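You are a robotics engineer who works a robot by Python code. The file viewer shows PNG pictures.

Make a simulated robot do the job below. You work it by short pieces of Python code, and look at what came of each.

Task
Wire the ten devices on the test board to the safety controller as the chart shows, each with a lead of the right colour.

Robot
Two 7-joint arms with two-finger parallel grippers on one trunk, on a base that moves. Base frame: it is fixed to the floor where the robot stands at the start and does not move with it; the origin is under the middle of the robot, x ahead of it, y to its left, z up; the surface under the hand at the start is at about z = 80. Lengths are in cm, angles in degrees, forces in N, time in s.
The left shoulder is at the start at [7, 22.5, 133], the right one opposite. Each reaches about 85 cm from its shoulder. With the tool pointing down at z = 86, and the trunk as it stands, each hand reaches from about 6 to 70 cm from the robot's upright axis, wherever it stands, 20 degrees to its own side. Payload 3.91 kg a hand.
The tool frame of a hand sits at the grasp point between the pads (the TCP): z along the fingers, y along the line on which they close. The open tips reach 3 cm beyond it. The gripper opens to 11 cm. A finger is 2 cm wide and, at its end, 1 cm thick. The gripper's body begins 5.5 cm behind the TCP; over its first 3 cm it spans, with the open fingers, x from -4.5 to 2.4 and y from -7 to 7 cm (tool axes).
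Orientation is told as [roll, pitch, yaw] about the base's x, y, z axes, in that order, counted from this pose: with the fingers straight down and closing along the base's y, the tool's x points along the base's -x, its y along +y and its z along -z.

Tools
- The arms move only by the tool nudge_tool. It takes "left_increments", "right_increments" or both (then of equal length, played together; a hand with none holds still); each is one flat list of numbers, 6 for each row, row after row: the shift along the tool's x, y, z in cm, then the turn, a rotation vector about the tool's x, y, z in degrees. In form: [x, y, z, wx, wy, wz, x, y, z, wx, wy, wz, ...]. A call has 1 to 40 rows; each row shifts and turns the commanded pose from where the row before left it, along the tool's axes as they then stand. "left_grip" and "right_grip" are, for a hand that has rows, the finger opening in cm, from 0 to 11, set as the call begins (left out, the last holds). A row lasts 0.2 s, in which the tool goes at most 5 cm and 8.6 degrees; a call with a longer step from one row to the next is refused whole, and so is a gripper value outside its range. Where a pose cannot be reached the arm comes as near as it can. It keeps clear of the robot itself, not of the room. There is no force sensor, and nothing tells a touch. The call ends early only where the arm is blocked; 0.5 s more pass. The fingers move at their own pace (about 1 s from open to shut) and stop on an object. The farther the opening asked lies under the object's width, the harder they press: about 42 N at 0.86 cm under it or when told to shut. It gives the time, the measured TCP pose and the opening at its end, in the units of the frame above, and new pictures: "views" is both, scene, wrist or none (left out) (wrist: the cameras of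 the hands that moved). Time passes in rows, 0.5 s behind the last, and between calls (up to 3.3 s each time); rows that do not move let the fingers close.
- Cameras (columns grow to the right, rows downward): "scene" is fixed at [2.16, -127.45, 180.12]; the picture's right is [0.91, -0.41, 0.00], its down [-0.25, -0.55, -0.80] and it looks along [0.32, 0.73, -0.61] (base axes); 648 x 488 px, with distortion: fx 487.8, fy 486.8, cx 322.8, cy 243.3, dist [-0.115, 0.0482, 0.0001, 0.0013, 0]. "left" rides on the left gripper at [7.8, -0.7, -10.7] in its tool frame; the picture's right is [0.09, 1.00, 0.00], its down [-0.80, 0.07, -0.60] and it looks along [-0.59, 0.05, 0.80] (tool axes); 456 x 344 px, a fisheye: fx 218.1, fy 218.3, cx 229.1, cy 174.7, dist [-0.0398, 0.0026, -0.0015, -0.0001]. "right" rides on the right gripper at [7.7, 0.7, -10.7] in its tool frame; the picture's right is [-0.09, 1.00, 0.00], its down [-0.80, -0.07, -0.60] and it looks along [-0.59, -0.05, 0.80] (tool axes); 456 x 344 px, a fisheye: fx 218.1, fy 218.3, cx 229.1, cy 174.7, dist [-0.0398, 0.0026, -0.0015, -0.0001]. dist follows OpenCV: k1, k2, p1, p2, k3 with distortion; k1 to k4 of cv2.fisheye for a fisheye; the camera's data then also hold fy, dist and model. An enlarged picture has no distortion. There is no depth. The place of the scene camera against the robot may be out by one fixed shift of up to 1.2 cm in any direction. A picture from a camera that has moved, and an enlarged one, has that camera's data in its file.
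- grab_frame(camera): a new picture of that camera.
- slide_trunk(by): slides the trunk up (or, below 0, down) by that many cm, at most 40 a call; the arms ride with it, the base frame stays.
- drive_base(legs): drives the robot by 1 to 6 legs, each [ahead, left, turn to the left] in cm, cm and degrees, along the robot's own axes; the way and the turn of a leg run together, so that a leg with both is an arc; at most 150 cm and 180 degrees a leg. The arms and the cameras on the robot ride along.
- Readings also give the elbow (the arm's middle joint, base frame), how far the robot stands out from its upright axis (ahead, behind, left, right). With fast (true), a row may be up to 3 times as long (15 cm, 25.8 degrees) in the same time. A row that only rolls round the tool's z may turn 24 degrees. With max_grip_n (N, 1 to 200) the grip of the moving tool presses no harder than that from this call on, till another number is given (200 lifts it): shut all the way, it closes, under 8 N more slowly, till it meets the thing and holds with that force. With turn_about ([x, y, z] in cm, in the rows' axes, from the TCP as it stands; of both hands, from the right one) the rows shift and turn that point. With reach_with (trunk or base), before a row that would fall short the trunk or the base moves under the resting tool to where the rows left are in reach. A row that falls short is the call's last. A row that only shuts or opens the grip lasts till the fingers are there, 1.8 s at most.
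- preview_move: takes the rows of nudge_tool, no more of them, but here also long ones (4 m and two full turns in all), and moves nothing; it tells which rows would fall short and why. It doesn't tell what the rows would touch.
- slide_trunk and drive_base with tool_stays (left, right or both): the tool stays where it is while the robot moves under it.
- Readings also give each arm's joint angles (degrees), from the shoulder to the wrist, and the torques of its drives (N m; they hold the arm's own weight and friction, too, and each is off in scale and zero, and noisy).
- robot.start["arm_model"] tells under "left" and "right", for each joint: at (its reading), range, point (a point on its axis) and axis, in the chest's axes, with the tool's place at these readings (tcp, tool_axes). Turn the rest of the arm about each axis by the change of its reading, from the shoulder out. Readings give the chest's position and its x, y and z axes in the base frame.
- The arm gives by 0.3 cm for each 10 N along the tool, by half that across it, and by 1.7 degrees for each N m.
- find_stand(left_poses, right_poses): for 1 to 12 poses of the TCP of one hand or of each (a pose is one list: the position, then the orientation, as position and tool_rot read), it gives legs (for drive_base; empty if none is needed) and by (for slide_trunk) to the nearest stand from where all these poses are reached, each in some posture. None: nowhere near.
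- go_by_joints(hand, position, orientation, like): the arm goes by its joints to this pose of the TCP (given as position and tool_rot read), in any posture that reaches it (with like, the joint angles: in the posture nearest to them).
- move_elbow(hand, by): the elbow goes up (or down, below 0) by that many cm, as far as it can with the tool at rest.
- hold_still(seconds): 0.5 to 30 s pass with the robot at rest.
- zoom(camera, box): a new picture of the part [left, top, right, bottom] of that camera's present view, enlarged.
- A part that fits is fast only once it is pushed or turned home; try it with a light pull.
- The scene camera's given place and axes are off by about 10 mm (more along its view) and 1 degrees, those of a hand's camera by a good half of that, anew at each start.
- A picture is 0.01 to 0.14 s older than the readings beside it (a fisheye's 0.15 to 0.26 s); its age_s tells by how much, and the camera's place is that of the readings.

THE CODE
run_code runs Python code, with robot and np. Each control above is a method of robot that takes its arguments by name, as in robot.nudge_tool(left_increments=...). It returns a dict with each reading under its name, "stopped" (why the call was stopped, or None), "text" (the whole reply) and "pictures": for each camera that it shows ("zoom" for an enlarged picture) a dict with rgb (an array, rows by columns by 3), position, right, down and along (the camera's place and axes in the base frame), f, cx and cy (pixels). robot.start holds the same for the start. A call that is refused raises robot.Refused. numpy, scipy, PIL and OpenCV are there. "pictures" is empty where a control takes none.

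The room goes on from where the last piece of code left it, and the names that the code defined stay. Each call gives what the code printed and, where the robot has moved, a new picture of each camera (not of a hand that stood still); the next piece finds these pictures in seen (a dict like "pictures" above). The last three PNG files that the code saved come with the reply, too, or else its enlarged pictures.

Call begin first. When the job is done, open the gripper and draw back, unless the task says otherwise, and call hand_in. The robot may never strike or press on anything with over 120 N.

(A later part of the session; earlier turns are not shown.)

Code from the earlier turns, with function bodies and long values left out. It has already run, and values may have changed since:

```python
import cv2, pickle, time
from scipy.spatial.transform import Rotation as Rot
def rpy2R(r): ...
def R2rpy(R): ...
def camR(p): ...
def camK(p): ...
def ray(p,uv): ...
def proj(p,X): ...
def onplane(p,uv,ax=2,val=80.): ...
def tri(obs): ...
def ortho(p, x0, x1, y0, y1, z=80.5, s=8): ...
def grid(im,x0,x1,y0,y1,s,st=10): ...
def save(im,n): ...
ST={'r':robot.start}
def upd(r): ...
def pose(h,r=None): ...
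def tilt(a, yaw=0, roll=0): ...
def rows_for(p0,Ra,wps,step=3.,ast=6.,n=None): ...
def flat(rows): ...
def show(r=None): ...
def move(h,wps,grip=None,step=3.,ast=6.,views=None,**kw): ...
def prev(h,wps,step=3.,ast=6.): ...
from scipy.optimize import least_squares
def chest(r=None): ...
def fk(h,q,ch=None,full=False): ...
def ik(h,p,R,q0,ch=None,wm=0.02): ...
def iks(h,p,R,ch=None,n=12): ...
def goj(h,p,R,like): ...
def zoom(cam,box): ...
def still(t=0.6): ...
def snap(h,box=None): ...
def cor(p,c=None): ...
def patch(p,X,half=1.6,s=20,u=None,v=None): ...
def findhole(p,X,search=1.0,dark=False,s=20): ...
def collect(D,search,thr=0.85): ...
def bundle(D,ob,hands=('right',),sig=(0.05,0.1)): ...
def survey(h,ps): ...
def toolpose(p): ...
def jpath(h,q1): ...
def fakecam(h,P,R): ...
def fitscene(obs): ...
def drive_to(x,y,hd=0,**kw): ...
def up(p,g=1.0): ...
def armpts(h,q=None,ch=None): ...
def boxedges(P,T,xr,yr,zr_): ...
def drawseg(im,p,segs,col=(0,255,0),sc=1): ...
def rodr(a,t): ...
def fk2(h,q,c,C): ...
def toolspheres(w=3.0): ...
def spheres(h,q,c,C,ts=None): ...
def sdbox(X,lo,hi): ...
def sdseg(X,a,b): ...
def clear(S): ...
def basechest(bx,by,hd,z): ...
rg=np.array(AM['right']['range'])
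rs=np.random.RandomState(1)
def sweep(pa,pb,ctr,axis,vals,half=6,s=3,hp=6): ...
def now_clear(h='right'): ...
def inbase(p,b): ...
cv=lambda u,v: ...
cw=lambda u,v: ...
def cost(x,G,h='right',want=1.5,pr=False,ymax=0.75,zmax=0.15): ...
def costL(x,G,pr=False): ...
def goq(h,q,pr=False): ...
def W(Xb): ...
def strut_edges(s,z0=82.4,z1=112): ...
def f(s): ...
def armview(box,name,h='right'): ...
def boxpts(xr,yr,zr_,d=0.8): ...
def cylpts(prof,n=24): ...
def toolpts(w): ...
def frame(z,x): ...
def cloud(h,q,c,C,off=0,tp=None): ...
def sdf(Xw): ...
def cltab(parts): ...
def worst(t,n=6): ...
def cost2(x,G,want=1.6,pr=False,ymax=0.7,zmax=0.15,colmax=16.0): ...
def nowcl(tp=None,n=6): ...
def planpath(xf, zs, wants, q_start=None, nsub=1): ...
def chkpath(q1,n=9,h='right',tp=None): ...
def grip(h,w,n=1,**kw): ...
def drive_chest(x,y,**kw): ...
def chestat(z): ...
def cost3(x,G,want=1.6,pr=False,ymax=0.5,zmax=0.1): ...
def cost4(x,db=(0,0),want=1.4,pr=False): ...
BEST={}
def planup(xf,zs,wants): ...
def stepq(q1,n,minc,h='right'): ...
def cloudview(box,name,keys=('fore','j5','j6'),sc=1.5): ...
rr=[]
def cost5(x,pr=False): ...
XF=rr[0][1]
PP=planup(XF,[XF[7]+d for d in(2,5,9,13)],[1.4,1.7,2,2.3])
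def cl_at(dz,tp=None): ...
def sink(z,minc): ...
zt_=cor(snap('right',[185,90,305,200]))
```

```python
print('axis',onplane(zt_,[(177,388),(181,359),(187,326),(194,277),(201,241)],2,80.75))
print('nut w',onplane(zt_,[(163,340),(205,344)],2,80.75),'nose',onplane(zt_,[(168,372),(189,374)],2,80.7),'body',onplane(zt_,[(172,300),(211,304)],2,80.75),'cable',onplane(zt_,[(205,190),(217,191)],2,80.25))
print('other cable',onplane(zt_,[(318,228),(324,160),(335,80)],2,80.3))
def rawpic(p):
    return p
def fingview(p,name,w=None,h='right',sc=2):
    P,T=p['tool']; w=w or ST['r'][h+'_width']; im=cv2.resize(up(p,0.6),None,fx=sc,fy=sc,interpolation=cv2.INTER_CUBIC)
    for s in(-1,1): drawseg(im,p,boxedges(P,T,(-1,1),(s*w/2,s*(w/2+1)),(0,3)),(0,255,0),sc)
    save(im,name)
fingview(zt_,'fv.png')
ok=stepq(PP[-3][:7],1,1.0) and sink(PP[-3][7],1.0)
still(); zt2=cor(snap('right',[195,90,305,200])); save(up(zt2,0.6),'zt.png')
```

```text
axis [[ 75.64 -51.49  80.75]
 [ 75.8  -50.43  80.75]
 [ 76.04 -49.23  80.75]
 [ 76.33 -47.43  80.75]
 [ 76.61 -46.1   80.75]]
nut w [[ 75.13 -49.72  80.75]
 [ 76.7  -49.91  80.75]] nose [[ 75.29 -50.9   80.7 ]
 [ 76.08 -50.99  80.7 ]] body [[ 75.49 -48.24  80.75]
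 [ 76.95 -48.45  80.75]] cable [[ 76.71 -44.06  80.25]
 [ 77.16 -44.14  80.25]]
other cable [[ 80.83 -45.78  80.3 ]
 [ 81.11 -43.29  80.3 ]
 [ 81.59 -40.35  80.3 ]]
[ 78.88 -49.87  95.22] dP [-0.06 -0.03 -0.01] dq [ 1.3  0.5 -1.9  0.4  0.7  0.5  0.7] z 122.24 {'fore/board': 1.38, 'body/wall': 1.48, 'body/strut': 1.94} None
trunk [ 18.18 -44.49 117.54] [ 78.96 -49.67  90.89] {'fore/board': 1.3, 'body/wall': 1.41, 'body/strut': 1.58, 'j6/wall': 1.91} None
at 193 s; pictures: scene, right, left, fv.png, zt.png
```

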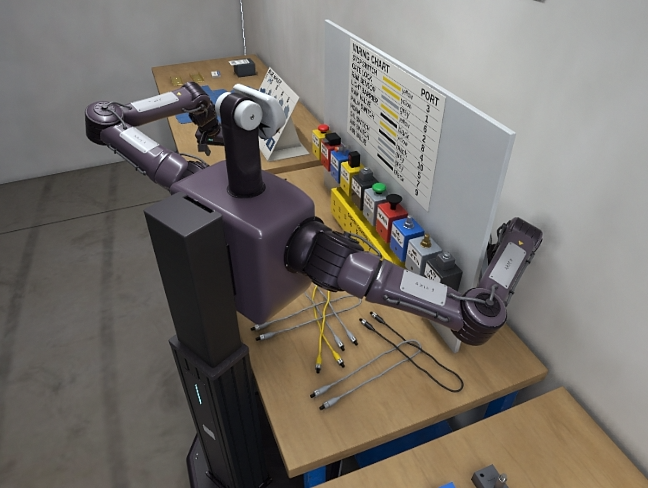

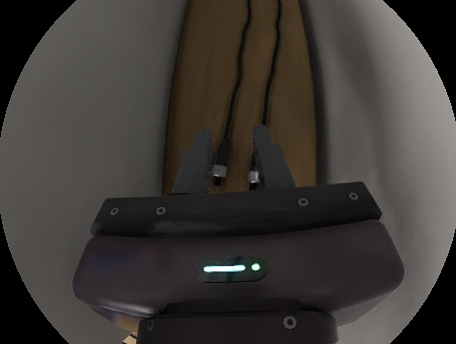

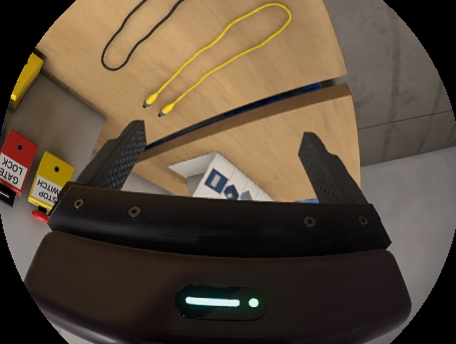

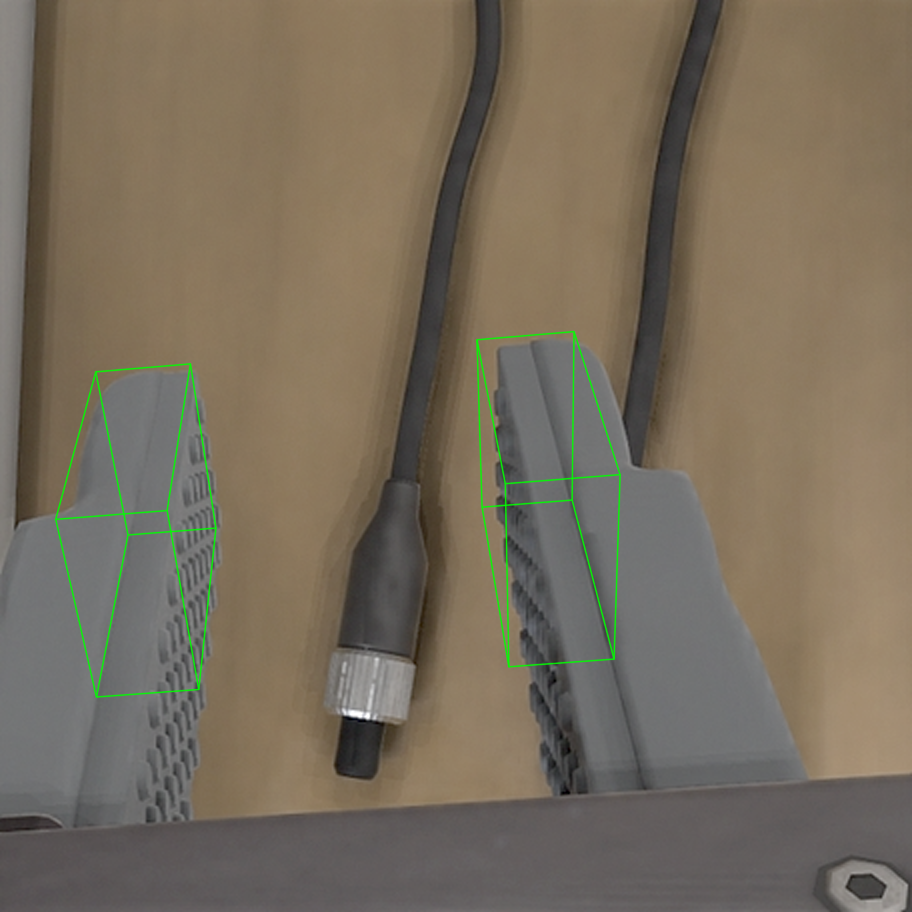

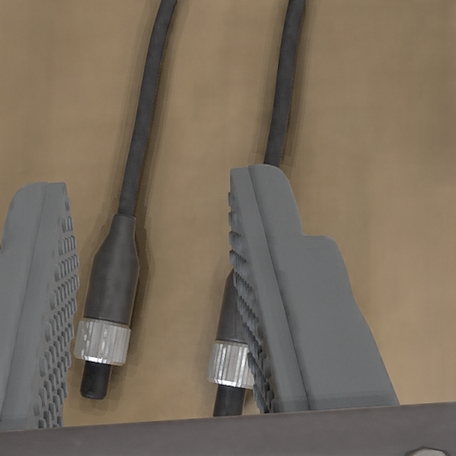

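```python
print('inner',onplane(zt2,[(93,398),(99,362),(106,323),(125,214)],2,80.75))
print('outer',onplane(zt2,[(227,412),(230,384),(208,362),(221,300),(272,160)],2,80.75))
print('wall side: table back edge',onplane(cor(snap('right')),[(316,130),(314,60)],2,80))
def cost6(x,gx,pr=False):
    r=cost4(x,want=1.5,pr=pr); c,C=chestat(x[7]); P,T,_,_=fk2('right',x[:7],c,C); G=P+2.2*T[:,2]
    r[0]=0
    return np.r_[r,10*(G[0]-gx),3*max(G[1]+48.3,0)]
for gx in (79.6,79.9):
    rr=[]
    for i in range(8):
        s=least_squares(cost6,XF+rs.randn(8)*[3,1,3,1,1,3,5,1.5],args=(gx,),max_nfev=60,diff_step=1e-3); rr.append((s.cost,s.x))
    rr.sort(key=lambda o:o[0]); BEST[gx]=rr[0][1]; cost6(rr[0][1],gx,True)
```

```text
inner [[ 75.67 -51.56  80.75]
 [ 75.85 -50.48  80.75]
 [ 76.06 -49.32  80.75]
 [ 76.63 -46.06  80.75]]
outer [[ 79.65 -51.95  80.75]
 [ 79.74 -51.14  80.75]
 [ 79.11 -50.5   80.75]
 [ 79.49 -48.69  80.75]
 [ 80.98 -44.64  80.75]]
wall side: table back edge [[ 87.16 -45.12  80.  ]
 [ 88.13 -35.34  80.  ]]
[  49.2   59.3  -43.5   76.1  -80.4   12.1 -146.   113.8] {'body/wall': 0.73, 'fore/board': 0.77, 'j6/strut': 0.88, 'j5/wall': 0.97, 'body/strut': 1.06, 'fore/strut': 1.07} z [-0.12  0.58 -0.81] y [ 0.99  0.04 -0.11] G [ 79.59 -48.34  81.57] low 80.12
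[  50.1   59.6  -44.4   76.7  -81.3    8.9 -145.   114.1] {'body/wall': 0.67, 'fore/board': 0.72, 'j6/strut': 0.96, 'body/strut': 0.96, 'j5/wall': 1.04, 'fore/strut': 1.1} z [-0.1   0.53 -0.84] y [ 0.99  0.02 -0.1 ] G [ 79.88 -49.33  81.52] low 80.12
at 193 s; pictures: none, as the robot has not moved
```

```python
XF=BEST[79.9]; grip('right',3.3); TF,TB=toolpts(3.3)
print(nowcl(n=4)); chkpath(XF[:7],4)
tq0=np.array(ST['r']['right_joint torques'])
ok=stepq(XF[:7]-[1,0.4,-1.6,0.3,0.6,0.5,0.5],3,0.5)
print(tq0,ST['r']['right_joint torques'])
still(); zt2=cor(snap('right',[195,90,305,200])); save(up(zt2,0.6),'zt.png'); cloudview([440,190,580,330],'cv1.png')
```

```text
{'fore/board': 1.37, 'body/strut': 1.44, 'body/wall': 1.5, 'j6/wall': 1.98}
   [ 79.  -49.9  90.9] {'body/wall': 1.33, 'fore/board': 1.45}
   [ 79.5 -50.   89.5] {'body/wall': 1.06, 'fore/board': 1.19}
   [ 79.8 -50.2  88.2] {'body/wall': 0.84, 'fore/board': 0.88}
   [ 80.1 -50.5  86.8] {'body/wall': 0.67, 'fore/board': 0.72}
[ 79.55 -49.96  89.37] dP [ 0.07  0.07 -0.14] dq [ 1.6  0.8 -2.7  0.2  1.4  1.3  0.1] z 117.54 {'body/wall': 0.97, 'fore/board': 1.15, 'j6/wall': 1.61} None
[ 79.9  -50.23  88.18] dP [ 0.13  0.04 -0.  ] dq [ 3.1  1.4 -5.4  0.6  2.4  2.5  1.2] z 117.59 {'body/wall': 0.73, 'fore/board': 0.97, 'j5/wall': 1.35} None
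[ 79.95 -50.49  86.88] dP [-0.05  0.06  0.06] dq [ 4.5  2.5 -8.   1.6  3.8  3.5  2.2] z 117.59 {'fore/board': 0.49, 'body/wall': 0.85, 'fore/strut': 1.45} None
halt
[12.82  5.94  8.49  3.33  0.74  0.52  0.1 ] [13.35, 5.08, 7.77, 3.51, 0.62, 0.36, 0.12]
at 197 s; pictures: scene, right, zt.png, cv1.png
```

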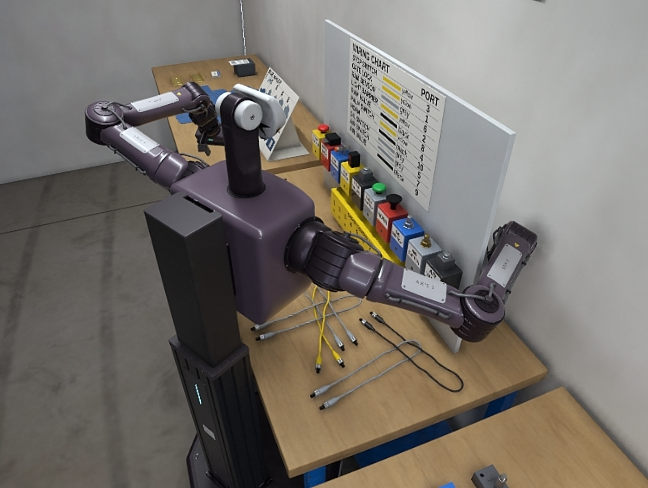

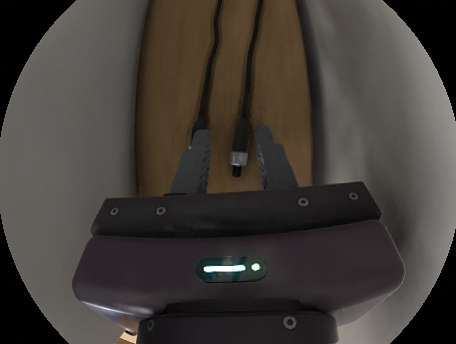

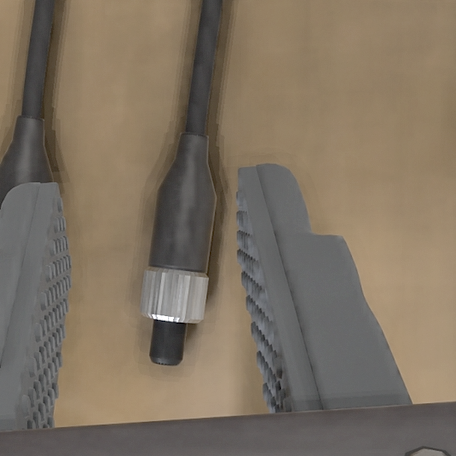

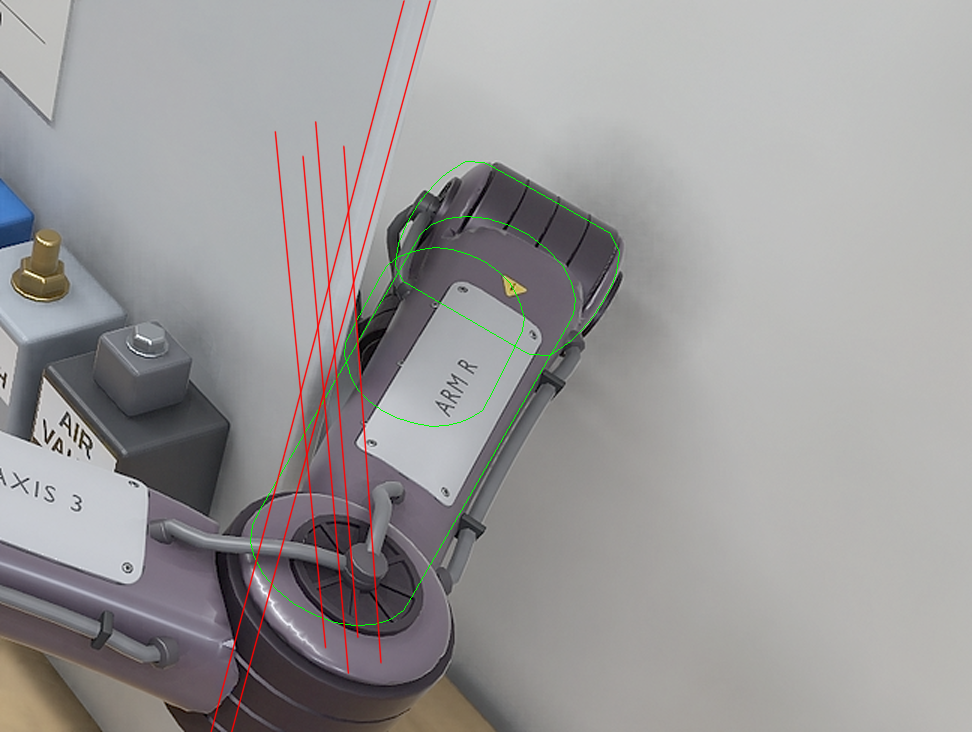

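```python
P,T=pose('right'); low=(P+3*T[:,2])[2]-abs(T[2,0])-2.1*abs(T[2,1]); print('low',low,'G',P+2.2*T[:,2])
for dz in(-1,-2,-3,80.15-low): print(dz,cl_at(dz))
ok=sink(chest()[0][2]-1.8,0.4); print(ST['r']['right_joint torques'])
P,T=pose('right'); low=(P+3*T[:,2])[2]-abs(T[2,0])-2.1*abs(T[2,1]); print('low',low,'G',P+2.2*T[:,2])
still(); zt2=cor(snap('right',[195,90,305,200])); save(up(zt2,0.6),'zt.png')
```

```text
low 83.57512652666664 G [ 79.72 -49.32  84.98]
-1 {'fore/board': 0.47, 'body/wall': 0.87, 'fore/strut': 1.29, 'body/strut': 1.31}
-2 {'fore/board': 0.47, 'body/wall': 0.87, 'fore/strut': 1.07, 'body/strut': 1.11}
-3 {'fore/board': 0.47, 'j6/strut': 0.85, 'fore/strut': 0.85, 'body/wall': 0.87}
-3.425126526666631 {'fore/board': 0.47, 'j6/strut': 0.73, 'fore/strut': 0.77, 'body/strut': 0.85}
trunk [ 18.05 -44.45 115.81] [ 80.02 -50.63  85.06] {'fore/board': 0.65, 'body/wall': 0.77, 'body/strut': 1.1, 'j6/strut': 1.25} None
[13.47, 5.1, 7.79, 2.79, 0.69, 0.43, 0.04]
low 81.79512652666664 G [ 79.81 -49.47  83.2 ]
at 199 s; pictures: scene, right, left, zt.png
```

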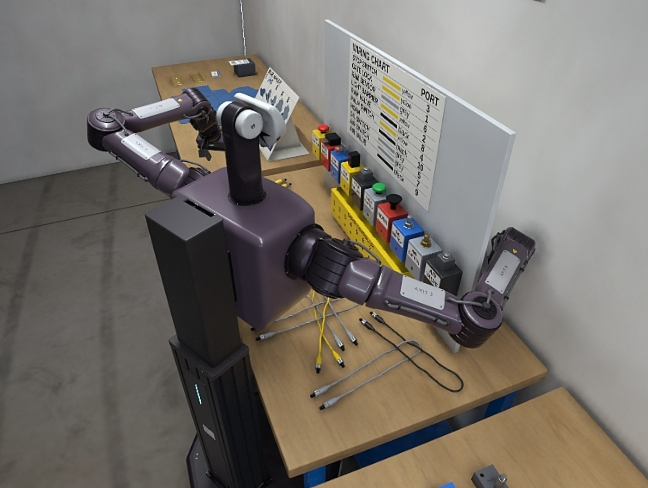

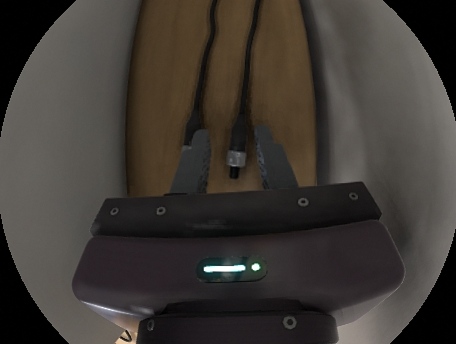

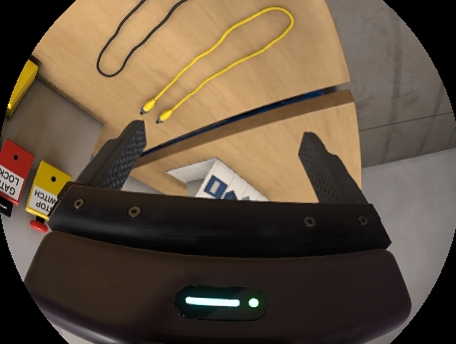

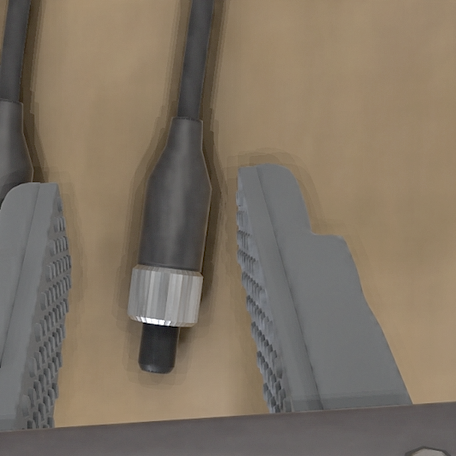

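```python
ok=sink(chest()[0][2]-1.7,0.4); print(ST['r']['right_joint torques'])
P,T=pose('right'); low=(P+3*T[:,2])[2]-abs(T[2,0])-2.1*abs(T[2,1]); print('low',low,'G',P+2.2*T[:,2])
if ok and low<80.35:
    r=grip('right',0.0,max_grip_n=30); show(); print(nowcl(n=4),ST['r']['right_joint torques'])
still(); zt2=cor(snap('right',[195,90,305,200])); save(up(zt2,0.6),'zt.png')
```

```text
trunk [ 18.07 -44.36 114.23] [ 79.91 -50.59  83.25] {'fore/board': 0.52, 'j6/strut': 0.62, 'body/strut': 0.71, 'fore/strut': 0.84} None
[13.31, 5.22, 7.91, 3.29, 0.65, 0.43, 0.05]
low 79.98512652666663 G [ 79.7  -49.43  81.39]
left [30.97, 22.32, 99.99] [-2.5, -26.9, 52.3] w 10.99 q [36.0, 116.8, -36.0, 111.9, -60.4, 7.0, 128.5] el [-3.37, 0.28, 125.36]
right [79.96, -50.47, 83.21] [-6.9, 31.8, -92.3] w 1.38 q [53.3, 61.5, -50.5, 77.7, -78.2, 11.9, -143.5] el [57.28, -79.01, 105.65]
t 201.3 base [17.99, -45.08, 26.0] chest [18.08, -44.35, 114.23] stopped None
{'fore/board': 0.51, 'j6/strut': 0.74, 'fore/strut': 0.79, 'body/wall': 0.81} [14.02, 5.9, 8.16, 3.73, 0.45, 0.44, 0.13]
at 202 s; pictures: scene, right, left, zt.png
```

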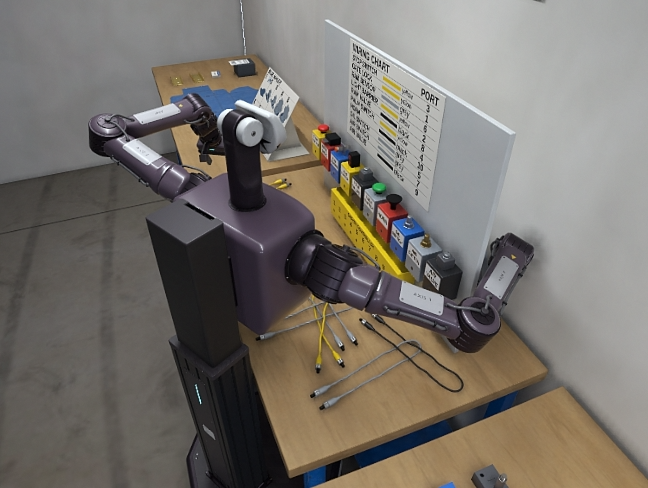

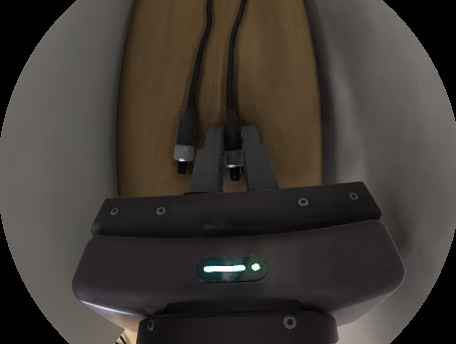

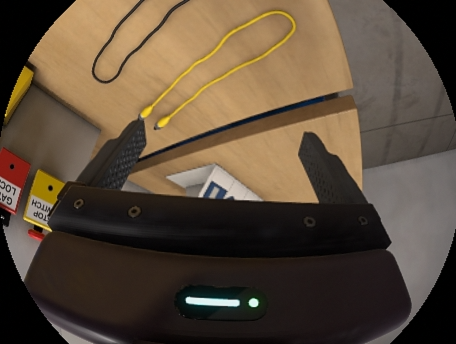

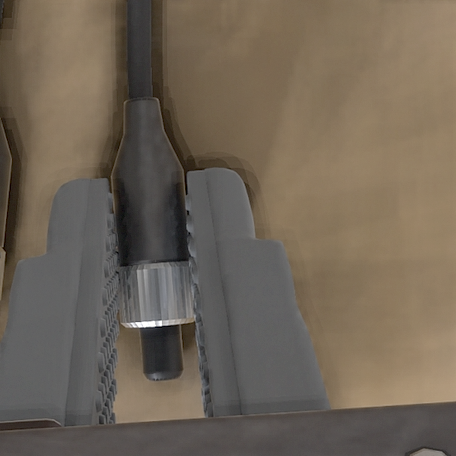

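```python
TF,TB=toolpts(1.4)
for dz in(2,5,10,20,28): print(dz,cl_at(dz))
ok=sink(chest()[0][2]+4,0.35); show()
ok=ok and stepq(PP[2][:7],2,0.4); show()
still(); zt2=cor(snap('right',[195,90,305,200])); save(up(zt2,0.6),'zt.png')
```

```text
2 {'fore/board': 0.58, 'body/wall': 0.74, 'body/strut': 1.24, 'fore/strut': 1.28}
5 {'fore/board': 0.58, 'body/wall': 0.74, 'j5/wall': 1.31, 'j6/wall': 1.57}
10 {'fore/board': 0.58, 'body/wall': 0.74, 'j5/wall': 1.31, 'j6/wall': 1.57}
20 {'fore/board': 0.58, 'body/wall': 0.74, 'j5/wall': 1.31, 'j6/wall': 1.57}
28 {'fore/board': 0.58, 'body/wall': 0.74, 'j5/wall': 1.31, 'j6/wall': 1.57}
trunk [ 18.15 -44.4  118.02] [ 80.02 -50.42  87.24] {'fore/board': 0.51, 'body/wall': 0.75, 'j5/wall': 1.35, 'fore/strut': 1.54} None
left [30.88, 22.26, 103.87] [-2.5, -26.8, 52.3] w 10.99 q [36.3, 116.6, -35.9, 111.9, -60.9, 7.0, 128.4] el [-3.47, 0.45, 128.93]
right [80.02, -50.42, 87.24] [-7.0, 31.9, -92.4] w 1.38 q [53.5, 61.3, -50.4, 77.4, -78.5, 11.8, -143.7] el [57.3, -78.85, 109.56]
t 203.0 base [17.99, -45.08, 26.0] chest [18.15, -44.4, 118.02] stopped None
[ 79.56 -50.02  89.09] dP [ 0.06  0.09 -0.03] dq [ 0.7  0.2 -1.1  0.4  0.5 -0.   0.5] z 118.02 {'fore/board': 0.99, 'body/wall': 1.02, 'j5/wall': 1.62} None
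[ 78.91 -49.82  90.88] dP [-0.02  0.06 -0.09] dq [ 0.8  0.8 -1.8  0.7  1.3  1.   0.8] z 117.98 {'body/wall': 1.45, 'body/strut': 1.46, 'fore/board': 1.46} None
left [30.87, 22.26, 103.96] [-2.5, -26.9, 52.3] w 10.99 q [36.3, 116.7, -35.8, 111.9, -60.9, 7.1, 128.4] el [-3.47, 0.45, 128.93]
right [78.91, -49.82, 90.88] [-9.2, 40.5, -91.9] w 1.38 q [51.2, 64.7, -46.0, 80.9, -77.8, 21.0, -143.7] el [56.41, -80.15, 110.14]
t 204.6 base [17.99, -45.08, 26.0] chest [18.1, -44.41, 117.98] stopped None
at 205 s; pictures: scene, right, left, zt.png
```

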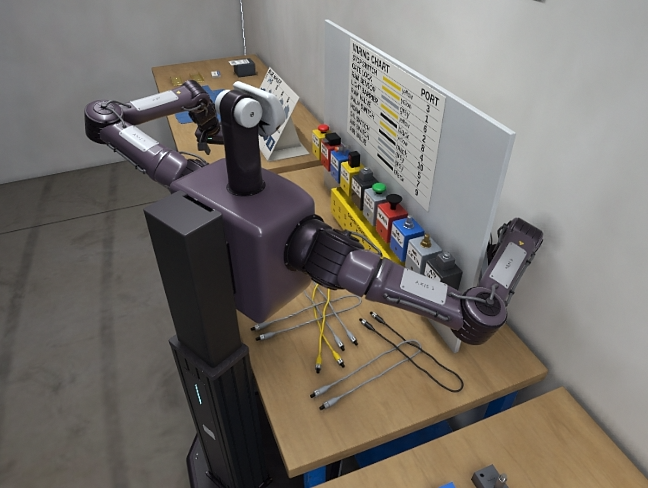

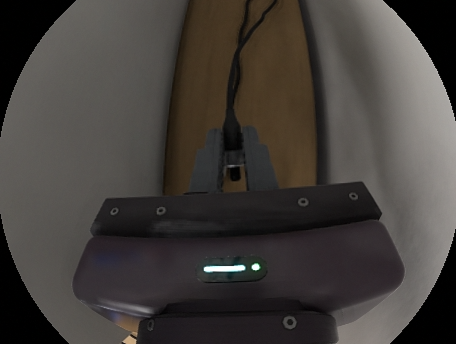

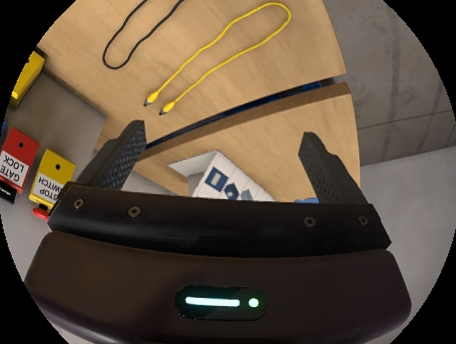

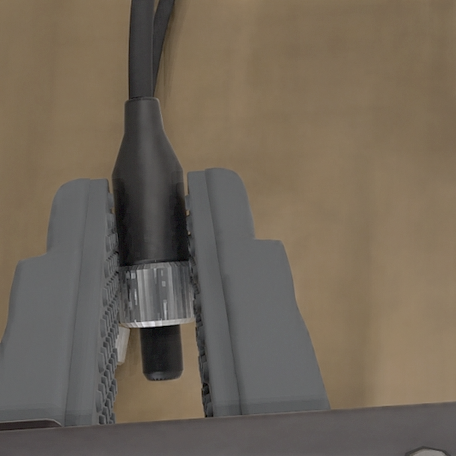

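```python
for dz in(2,5,10,20,26): print(dz,cl_at(dz))
ok=sink(131,1.2) and stepq([46,69,-36,85,-78,31,-141],2,1.3) and sink(143.8,1.5); show()
def planfree(q,goals,want=3.5):
    c,C=chest(); out=[]
    for g in goals:
        qp=q.copy()
        def f(qq):
            parts,P,T,_=cloud('right',qq,c,C); cl=cltab(parts)
            return np.r_[np.maximum(want-np.array(list(cl.values())),0)**2*2,0.06*(qq-qp),0.3*np.maximum(8-np.minimum(qq-rg[:,0],rg[:,1]-qq),0),0.5*(P+2.5*T[:,2]-g)]
        q=least_squares(f,q,max_nfev=40,diff_step=1e-3).x; out.append(q.copy()); parts,P,T,pts=cloud('right',q,c,C); print(q.round(0),P.round(1),T[:,2],worst(cltab(parts),3))
    return out
QE=planfree(np.array(ST['r']['right_joint angles']),[[78,-52,127],[78.5,-53,135],[79,-54,143],[79,-56,150],[79,-58,155],[78,-66,156],[76,-75,156]])
```

```text
2 {'body/wall': 1.41, 'fore/board': 1.48, 'j6/wall': 1.88, 'body/strut': 1.96}
5 {'body/wall': 1.41, 'fore/board': 1.48, 'j6/wall': 1.88, 'body/strut': 1.96}
10 {'body/wall': 1.41, 'fore/board': 1.48, 'j6/wall': 1.88, 'j5/wall': 2.04}
20 {'body/wall': 1.41, 'fore/board': 1.48, 'j6/wall': 1.88, 'j5/wall': 2.04}
26 {'body/wall': 1.41, 'fore/board': 1.48, 'j6/wall': 1.88, 'j5/wall': 2.04}
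trunk [ 18.18 -44.37 130.83] [ 79.02 -49.8  103.93] {'body/wall': 1.33, 'fore/board': 1.47, 'j6/wall': 1.81, 'j5/wall': 1.95} None
[ 78.55 -49.92 106.85] dP [0.16 0.08 0.07] dq [ 1.   0.3 -1.6  0.1  0.9  0.5  0.2] z 130.85 {'body/wall': 1.66, 'j6/wall': 2.05, 'fore/board': 2.19} None
[ 77.83 -50.32 109.64] dP [ 0.09  0.03 -0.07] dq [ 1.8  1.1 -3.1  0.9  1.8  1.   0.9] z 130.85 {'body/wall': 2.21, 'body/strut': 2.39, 'j6/wall': 2.49} None
trunk [ 18.18 -44.3  144.  ] [ 77.88 -50.33 122.56] {'body/wall': 2.15, 'j6/wall': 2.44, 'fore/board': 2.92, 'j5/wall': 3.26} None
left [30.9, 22.27, 129.88] [-2.5, -26.9, 52.3] w 10.99 q [36.4, 116.7, -36.2, 112.1, -60.7, 6.9, 128.5] el [-3.27, 0.35, 154.84]
right [77.88, -50.33, 122.56] [-12.9, 49.7, -94.9] w 1.38 q [45.9, 69.1, -36.4, 85.2, -77.6, 30.9, -141.0] el [54.76, -82.55, 136.92]
t 211.3 base [17.99, -45.08, 26.0] chest [18.18, -44.3, 144.0] stopped None
[  48.   79.  -33.   93.  -76.   32. -139.] [ 77.8 -53.7 128.6] [-0.04  0.74 -0.68] {'body/wall': 3.19, 'body/board': 4.4, 'j6/wall': 4.49}
[  52.   84.  -29.   96.  -76.   35. -139.] [ 78.4 -54.9 136.5] [ 0.06  0.78 -0.63] {'body/wall': 3.33, 'body/board': 4.18, 'j6/wall': 5.8}
[  57.   86.  -24.   96.  -76.   37. -139.] [ 78.7 -56.  144.3] [ 0.16  0.82 -0.55] {'body/wall': 3.55, 'body/board': 5.52, 'fing/wall': 6.56}
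[  61.   89.  -20.   95.  -75.   38. -139.] [ 78.4 -58.1 151.1] [ 0.26  0.85 -0.46] {'body/wall': 4.42, 'fing/wall': 6.46, 'body/board': 8.96}
[  64.   91.  -17.   94.  -74.   38. -139.] [ 78.2 -60.1 155.9] [ 0.34  0.86 -0.39] {'body/wall': 5.22, 'fing/wall': 6.41, 'j6/wall': 11.19}
[  65.  102.  -18.   92.  -76.   40. -139.] [ 77.1 -67.7 157.2] [ 0.48  0.76 -0.44] {'fing/wall': 6.93, 'body/wall': 7.3, 'body/board': 14.24}
[  66.  116.  -23.   92.  -76.   40. -139.] [ 74.8 -76.3 157.4] [ 0.62  0.6  -0.51] {'fing/wall': 8.67, 'body/wall': 10.77, 'fing/board': 16.14}
at 211 s; pictures: scene, right, left
```

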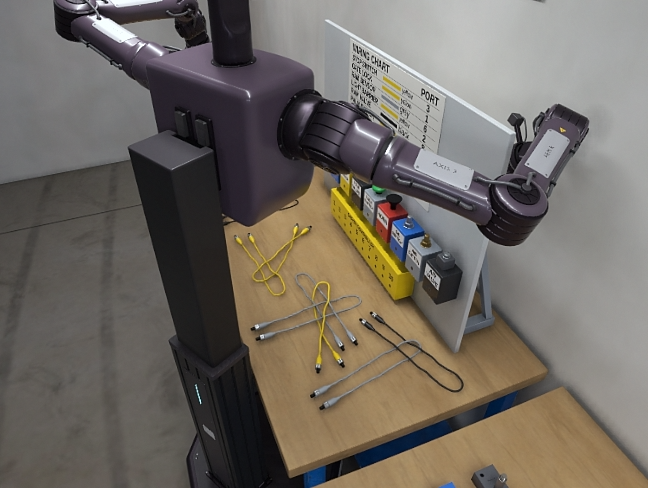

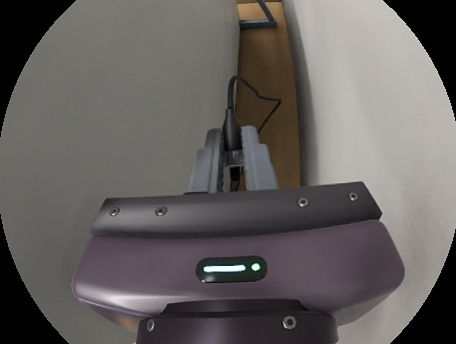

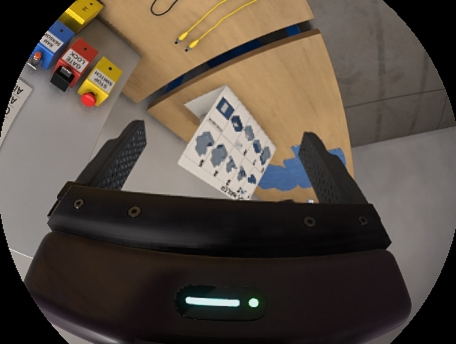

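```python
ok=True
for q in QE[:5]:
    ok=ok and stepq(q,2,2.0)
show()
```

```text
[ 77.92 -52.01 125.58] dP [ 0.12  0.14 -0.16] dq [-0.3 -0.8  0.8 -0.4 -0.7 -0.4 -0.4] z 144.08 {'body/wall': 2.6, 'j6/wall': 3.31, 'fore/board': 3.48} None
[ 77.64 -53.89 128.74] dP [ 0.01 -0.03  0.07] dq [-2.  -0.   2.2  0.7  0.1 -0.4  0.5] z 144.08 {'body/wall': 3.35, 'body/board': 4.25, 'j6/wall': 4.68} None
[ 77.85 -54.38 132.67] dP [-0.16 -0.08  0.  ] dq [-1.4  0.2  1.5  0.5  0.1  0.1  0.1] z 144.08 {'body/wall': 3.55, 'body/board': 4.06, 'j6/wall': 5.39} None
[ 78.17 -55.08 136.57] dP [-0.02 -0.05 -0.01] dq [-2.6  0.   2.6  0.5  0.1  0.   0.1] z 144.08 {'body/wall': 3.51, 'body/board': 4.0, 'j6/wall': 5.97} None
[ 78.41 -55.57 140.54] dP [-0.   -0.06  0.05] dq [-1.7  0.5  1.5  0.8  0.6  0.1  0.4] z 144.08 {'body/wall': 3.54, 'body/board': 4.45, 'j6/wall': 6.76} None
[ 78.54 -56.21 144.46] dP [ 0.05 -0.02  0.06] dq [-2.4 -0.1  2.8  0.2 -0.3 -0.2 -0. ] z 144.08 {'body/wall': 3.68, 'body/board': 5.47, 'fing/wall': 6.69} None
[ 78.5  -57.11 147.88] dP [0.04 0.06 0.05] dq [-1.6  0.3  1.7  0.4  0.4  0.2  0.4] z 144.08 {'body/wall': 4.04, 'fing/wall': 6.54, 'body/board': 6.97} None
[ 78.21 -58.42 151.31] dP [-0.03 -0.14  0.11] dq [-2.6 -0.3  3.3  0.1 -0.7 -0.3 -0.2] z 144.08 {'body/wall': 4.61, 'fing/wall': 6.64, 'body/board': 9.05} None
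[ 78.09 -59.21 153.76] dP [ 0.01 -0.06  0.1 ] dq [-8.7  6.9  2.4  3.1 10.6  5.1  5.1] z 144.05 {'body/wall': 5.04, 'fing/wall': 6.62, 'j6/wall': 10.69} None
[ 77.91 -60.35 155.97] dP [-0.19  0.05  0.39] dq [-16.5  13.6   3.7   4.2  21.3   9.8  10.6] z 143.66 {'body/wall': 5.46, 'fing/wall': 6.67, 'j6/wall': 11.66} None
left [31.01, 22.27, 129.94] [-2.5, -26.8, 52.3] w 10.99 q [35.9, 116.5, -35.0, 111.5, -61.5, 7.3, 128.4] el [-2.99, 0.39, 154.64]
right [77.91, -60.35, 155.97] [52.7, 50.1, -51.3] w 1.38 q [47.8, 104.1, -13.0, 97.9, -52.9, 48.1, -128.0] el [43.28, -89.63, 149.74]
t 223.8 base [17.99, -45.08, 26.0] chest [18.11, -44.58, 143.66] stopped None
at 224 s; pictures: scene, right
```

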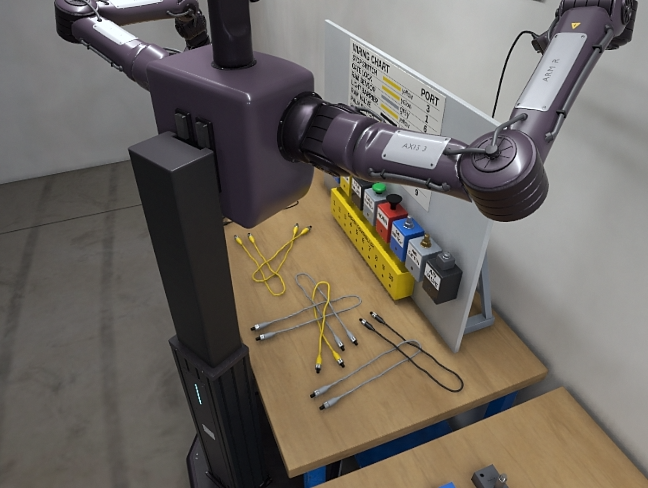

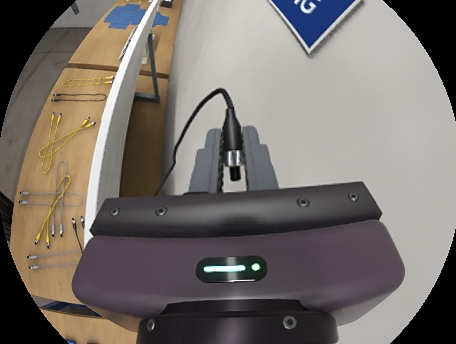

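```python
P,T=pose('right')
Rz=lambda a:rodr([0,0,1],np.radians(a))
w=[([78.5,-62,163],T),([78,-72,164],Rz(-5)@T),([76,-82,164],Rz(-10)@T)]
t=prev('right',w,step=2); print(t)
if 'every' in t:
    for ww in w:
        move('right',[ww],step=1.5); print(nowcl(n=3))
show()
```

```text
every row is in reach
{'body/wall': 4.63, 'fing/wall': 5.85, 'j6/wall': 10.95}
{'body/wall': 5.84, 'fing/wall': 6.28, 'j6/wall': 12.68}
{'fing/wall': 7.39, 'body/wall': 7.76, 'j6/wall': 15.18}
left [30.95, 22.26, 129.99] [-2.5, -26.9, 52.3] w 10.99 q [35.9, 116.3, -35.6, 111.6, -61.0, 6.8, 128.4] el [-3.31, 0.57, 155.02]
right [76.11, -81.97, 164.24] [53.1, 50.0, -61.2] w 1.38 q [34.5, 127.7, -20.4, 65.3, -53.9, 80.8, -143.5] el [36.78, -87.21, 159.66]
t 234.3 base [17.99, -45.08, 26.0] chest [18.05, -44.49, 144.01] stopped None
at 234 s; pictures: scene, right
```

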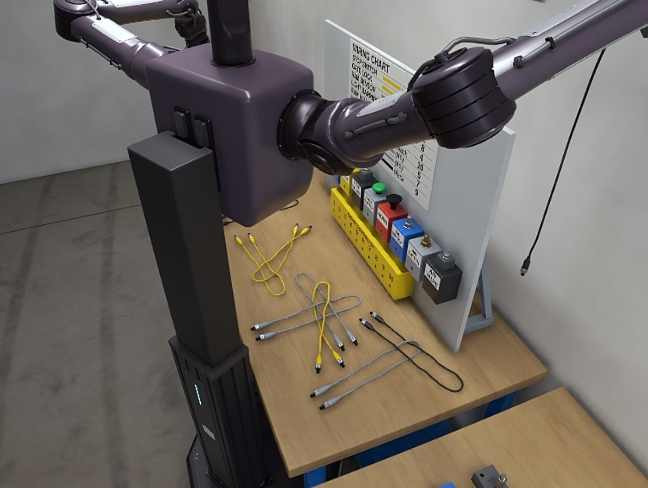

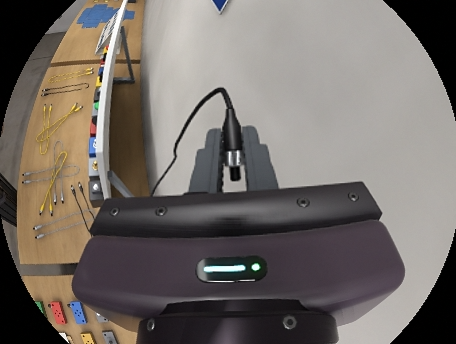

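```python
sc_=dict(seen['scene']); sc_['h']='scene'; sc_=cor(sc_)
print(onplane(sc_,[(522,275)],0,78),onplane(sc_,[(522,275)],0,76),onplane(sc_,[(522,275)],0,80))
drive_chest(10,-44); show()
drive_chest(-8,-43)
r=upd(robot.drive_base(legs=[[0,0,-13],[0,0,-13]])); show()
```

```text
[[ 78.   -70.86 105.76]] [[ 76.   -72.37 107.7 ]] [[ 80.   -69.34 103.82]]
left [22.03, 22.72, 130.09] [-2.8, -27.1, 52.5] w 10.99 q [36.1, 116.4, -35.7, 111.7, -60.9, 6.9, 128.4] el [-11.42, 1.13, 154.72]
right [67.14, -81.45, 164.55] [53.6, 49.8, -60.7] w 1.38 q [34.7, 127.7, -20.4, 65.4, -53.9, 80.7, -143.4] el [28.86, -86.75, 159.73]
t 239.3 base [9.82, -44.21, 26.1] chest [9.1, -43.99, 144.04] stopped None
left [33.39, 11.66, 129.91] [-2.6, -26.8, 26.6] w 10.99 q [36.2, 116.6, -35.8, 111.7, -60.9, 7.0, 128.3] el [-6.7, 6.77, 155.02]
right [29.14, -101.79, 164.31] [53.0, 49.9, -86.7] w 1.38 q [34.6, 127.9, -20.5, 65.4, -53.8, 81.0, -143.4] el [-8.36, -89.72, 160.04]
t 243.8 base [-7.28, -43.39, 0.6] chest [-7.09, -42.9, 144.19] stopped None
at 244 s; pictures: scene, right, left
```

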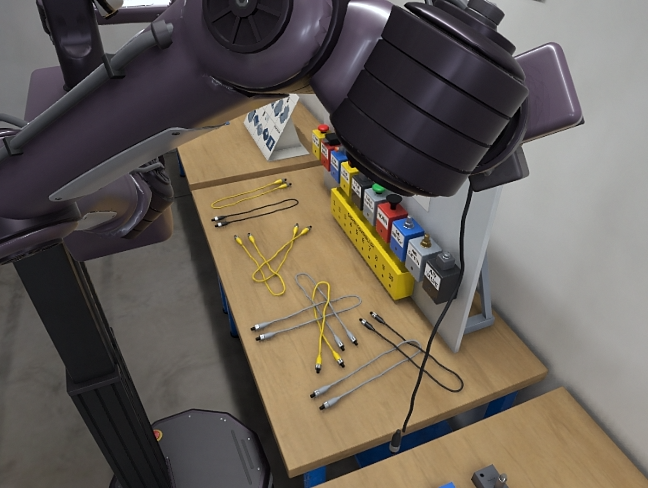

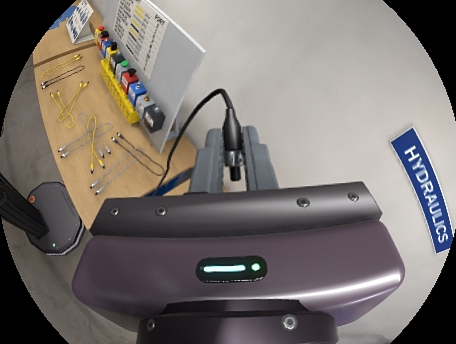

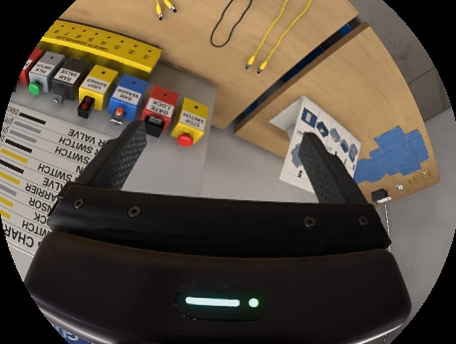

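```python
drive_chest(-7,-6); show()
def planposes(h,q,goals,wo=3.0):
    c,C=chest(); out=[]
    for g,Rg,z in goals:
        qp=q.copy(); cc=np.array([c[0],c[1],z])
        def f(qq):
            P,T,pts,_=fk2(h,qq,cc,C)
            return np.r_[0.02*(qq-qp),0.3*np.maximum(12-np.minimum(qq-rg[:,0],rg[:,1]-qq),0),(P-g),wo*Rot.from_matrix(Rg.T@T).as_rotvec()]
        q=least_squares(f,q,max_nfev=60).x; P,T,pts,_=fk2(h,q,cc,C); out.append((P,T)); print(q.round(0),P.round(1),R2rpy(T).round(0),T[:,2],'elb',pts[3].round(0))
    return out
Rl=tilt(-35,-115)
LW=planposes('right',np.array(ST['r']['right_joint angles']),[([36,-50,158],Rl,144),([42,-34,152],Rl,144),([46,-23,146],Rl,144),([46,-23,138],Rl,144),([42,-30,124],Rl,144),([36,-38,110],Rl,144)])
print(prev('right',LW))
```

```text
left [33.2, 49.03, 130.01] [-2.6, -26.9, 26.9] w 10.99 q [36.2, 116.6, -35.9, 111.7, -60.9, 7.1, 128.3] el [-6.98, 43.97, 155.21]
right [29.21, -64.47, 164.37] [53.1, 49.9, -86.4] w 1.38 q [34.7, 127.9, -20.5, 65.4, -53.9, 80.9, -143.4] el [-8.31, -52.49, 159.83]
t 250.5 base [-7.05, -5.86, 0.6] chest [-7.07, -5.79, 143.96] stopped None
[  12.  135.   -3.   78.  -61.   81. -131.] [ 36. -50. 158.] [  10.   44. -112.] [ 0.41  0.57 -0.71] elb [ -2. -49. 165.]
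[  -8.  135.   24.   90.  -55.   69. -109.] [ 42. -34. 152.] [  -1.   34. -111.] [ 0.19  0.53 -0.82] elb [  5. -48. 165.]
[-26. 135.  42.  96. -44.  52. -90.] [ 46. -23. 146.] [  -1.   35. -112.] [ 0.2   0.53 -0.82] elb [ 11. -48. 163.]
[-32. 132.  40. 103. -40.  43. -88.] [ 46. -23. 138.] [  -2.   33. -115.] [ 0.2   0.51 -0.84] elb [ 12. -49. 161.]
[ -36.  119.   26.  110.  -38.   31. -102.] [ 42. -30. 124.] [  -5.   32. -117.] [ 0.17  0.51 -0.85] elb [ 10. -54. 155.]
[ -43.  106.   11.  107.  -32.   24. -121.] [ 36. -38. 110.] [  -5.   32. -118.] [ 0.16  0.5  -0.85] elb [  7. -57. 149.]
every row is in reach
at 251 s; pictures: scene, right, left
```

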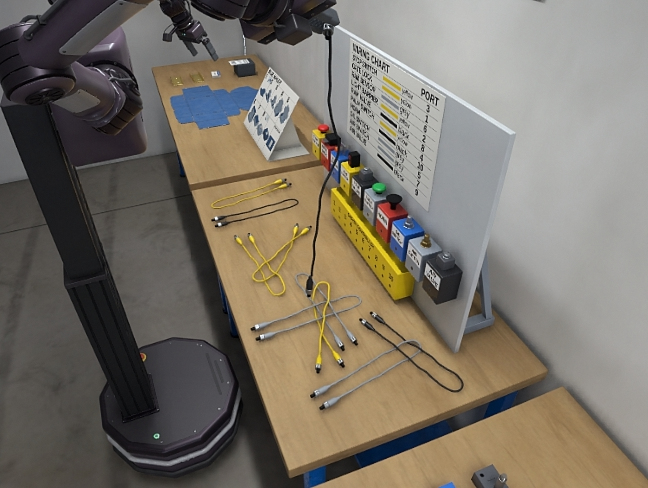

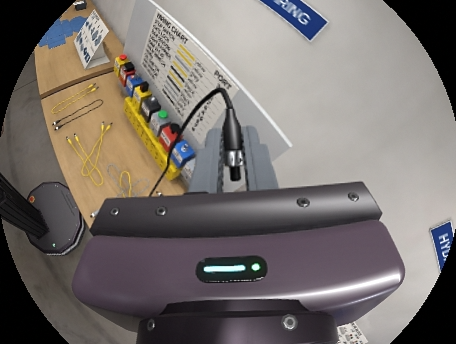

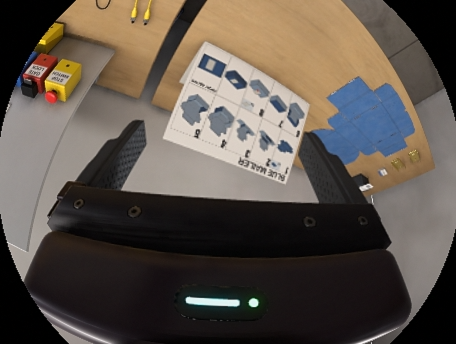

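```python
move('right',LW[:3],step=2,ast=4); still(2); show()
```

```text
left [33.22, 49.06, 130.01] [-2.6, -26.9, 26.9] w 10.99 q [36.6, 117.0, -36.3, 112.0, -60.7, 7.2, 128.4] el [-7.13, 43.96, 155.45]
right [46.09, -23.29, 146.03] [-0.5, 34.6, -111.4] w 1.38 q [-23.7, 135.6, 39.0, 97.4, -41.1, 52.9, -88.6] el [10.62, -48.47, 163.82]
t 262.8 base [-7.05, -5.87, 0.6] chest [-6.83, -5.77, 144.1] stopped None
at 263 s; pictures: scene, right
```

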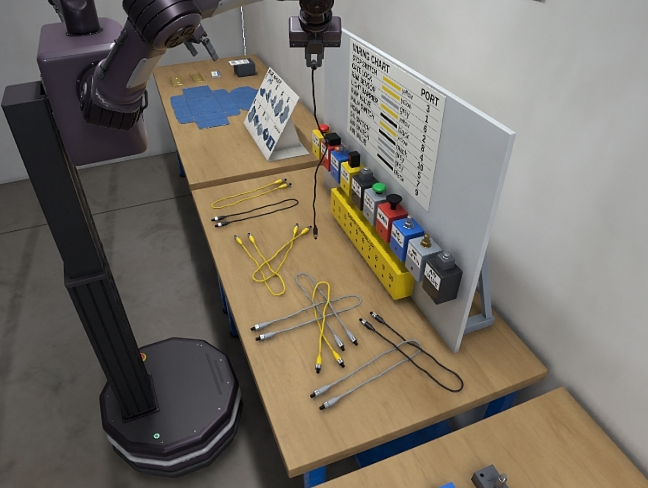

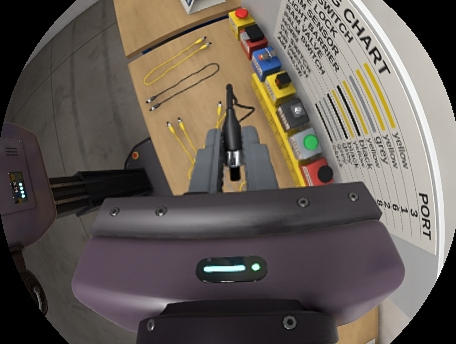

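```python
sc_=cor(dict(seen['scene'],h='scene'))
for z in (84,86,88): print(onplane(sc_,[(316,239)],2,z))
Rl=pose('right')[1]
w=[([46,-24,140],Rl),([43,-30,135],Rl),([39,-36,124],Rl),([34,-42,112],Rl)]
t=prev('right',w); print(t)
move('right',w,step=2,ast=4); show()
```

```text
[[ 50.65 -13.17  84.  ]]
[[ 49.63 -15.58  86.  ]]
[[ 48.61 -18.    88.  ]]
every row is in reach
left [33.09, 48.84, 130.06] [-2.6, -26.9, 26.9] w 10.99 q [36.4, 116.9, -36.1, 111.9, -60.7, 7.2, 128.4] el [-6.97, 44.05, 155.1]
right [33.85, -41.91, 112.15] [-0.6, 34.5, -112.0] w 1.38 q [-2.4, 99.7, -24.5, 108.2, -38.2, 27.5, -135.0] el [2.49, -57.93, 148.4]
t 272.2 base [-7.05, -5.87, 0.6] chest [-6.94, -5.8, 144.08] stopped None
at 272 s; pictures: scene, right
```

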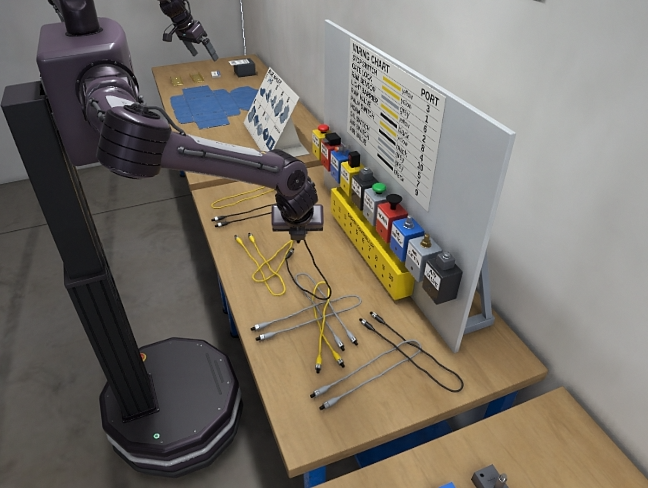

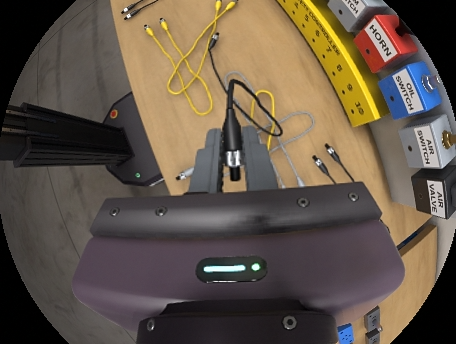

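```python
r=upd(robot.slide_trunk(by=-13))
Rl=tilt(-28,-100)
w=[([28,-50,92],Rl),([26.0,-54,83.6],Rl)]
t=prev('right',w); print(t)
move('right',w,step=2,ast=4); show()
```

```text
every row is in reach
left [33.2, 48.74, 117.02] [-2.6, -26.9, 26.9] w 10.99 q [36.3, 116.6, -36.8, 112.0, -60.1, 6.7, 128.4] el [-6.73, 43.85, 142.6]
right [25.72, -54.27, 83.72] [0.1, 27.9, -99.8] w 1.38 q [34.4, 84.3, -78.6, 78.6, -42.6, 31.1, -173.6] el [3.43, -58.0, 128.07]
t 277.8 base [-7.05, -5.87, 0.6] chest [-6.97, -5.93, 131.57] stopped None
at 278 s; pictures: scene, right, left
```

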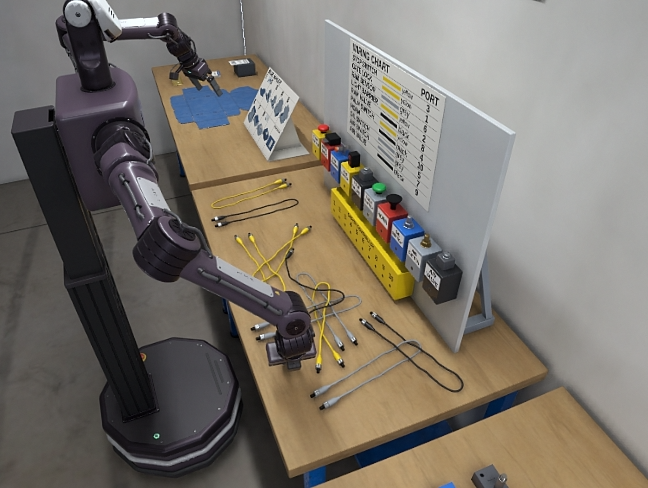

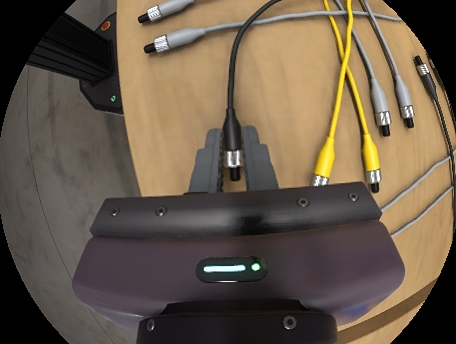

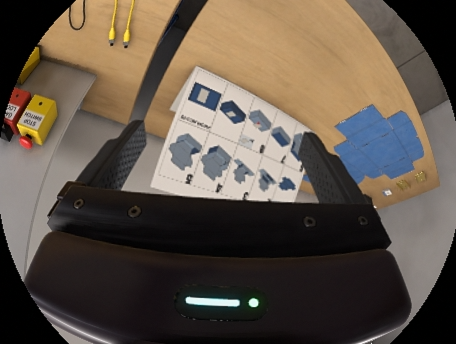

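```python
grip('right',3.5,max_grip_n=200)
P,T=pose('right')
move('right',[(P+[0,0,4],T),([30,-50,100],tilt(0,-120)),([32,-46,104],tilt(0,-210)),([34,-42,104],tilt(10,-300)),([36,-38,104],tilt(15,0))],step=3,ast=8); still(); show()
def top(p,x0=15,x1=67,y0=-82,y1=36,s=10,z=80.5,name='top.png',g=0.8):
    save(grid(np.clip(255*(ortho(p,x0,x1,y0,y1,z,s)/255.)**g,0,255).astype(np.uint8),x0,x1,y0,y1,s),name)
def scene(box=None):
    p=robot.grab_frame(camera='scene')['pictures']['scene'] if box is None else zoom('scene',box)
    return cor(dict(p,h='scene'))
top(scene([190,170,480,430]))
```

```text
left [33.13, 48.89, 116.82] [-2.6, -26.9, 26.9] w 10.99 q [36.6, 116.5, -37.6, 112.2, -59.7, 6.3, 128.3] el [-6.72, 44.01, 142.65]
right [36.23, -37.97, 103.94] [0.1, -15.1, -0.1] w 3.49 q [109.6, 78.1, -116.3, 122.0, -70.6, -10.7, 132.7] el [8.0, -57.53, 133.82]
t 287.9 base [-7.05, -5.87, 0.6] chest [-6.94, -5.79, 131.87] stopped None
at 288 s; pictures: scene, right, top.png
```

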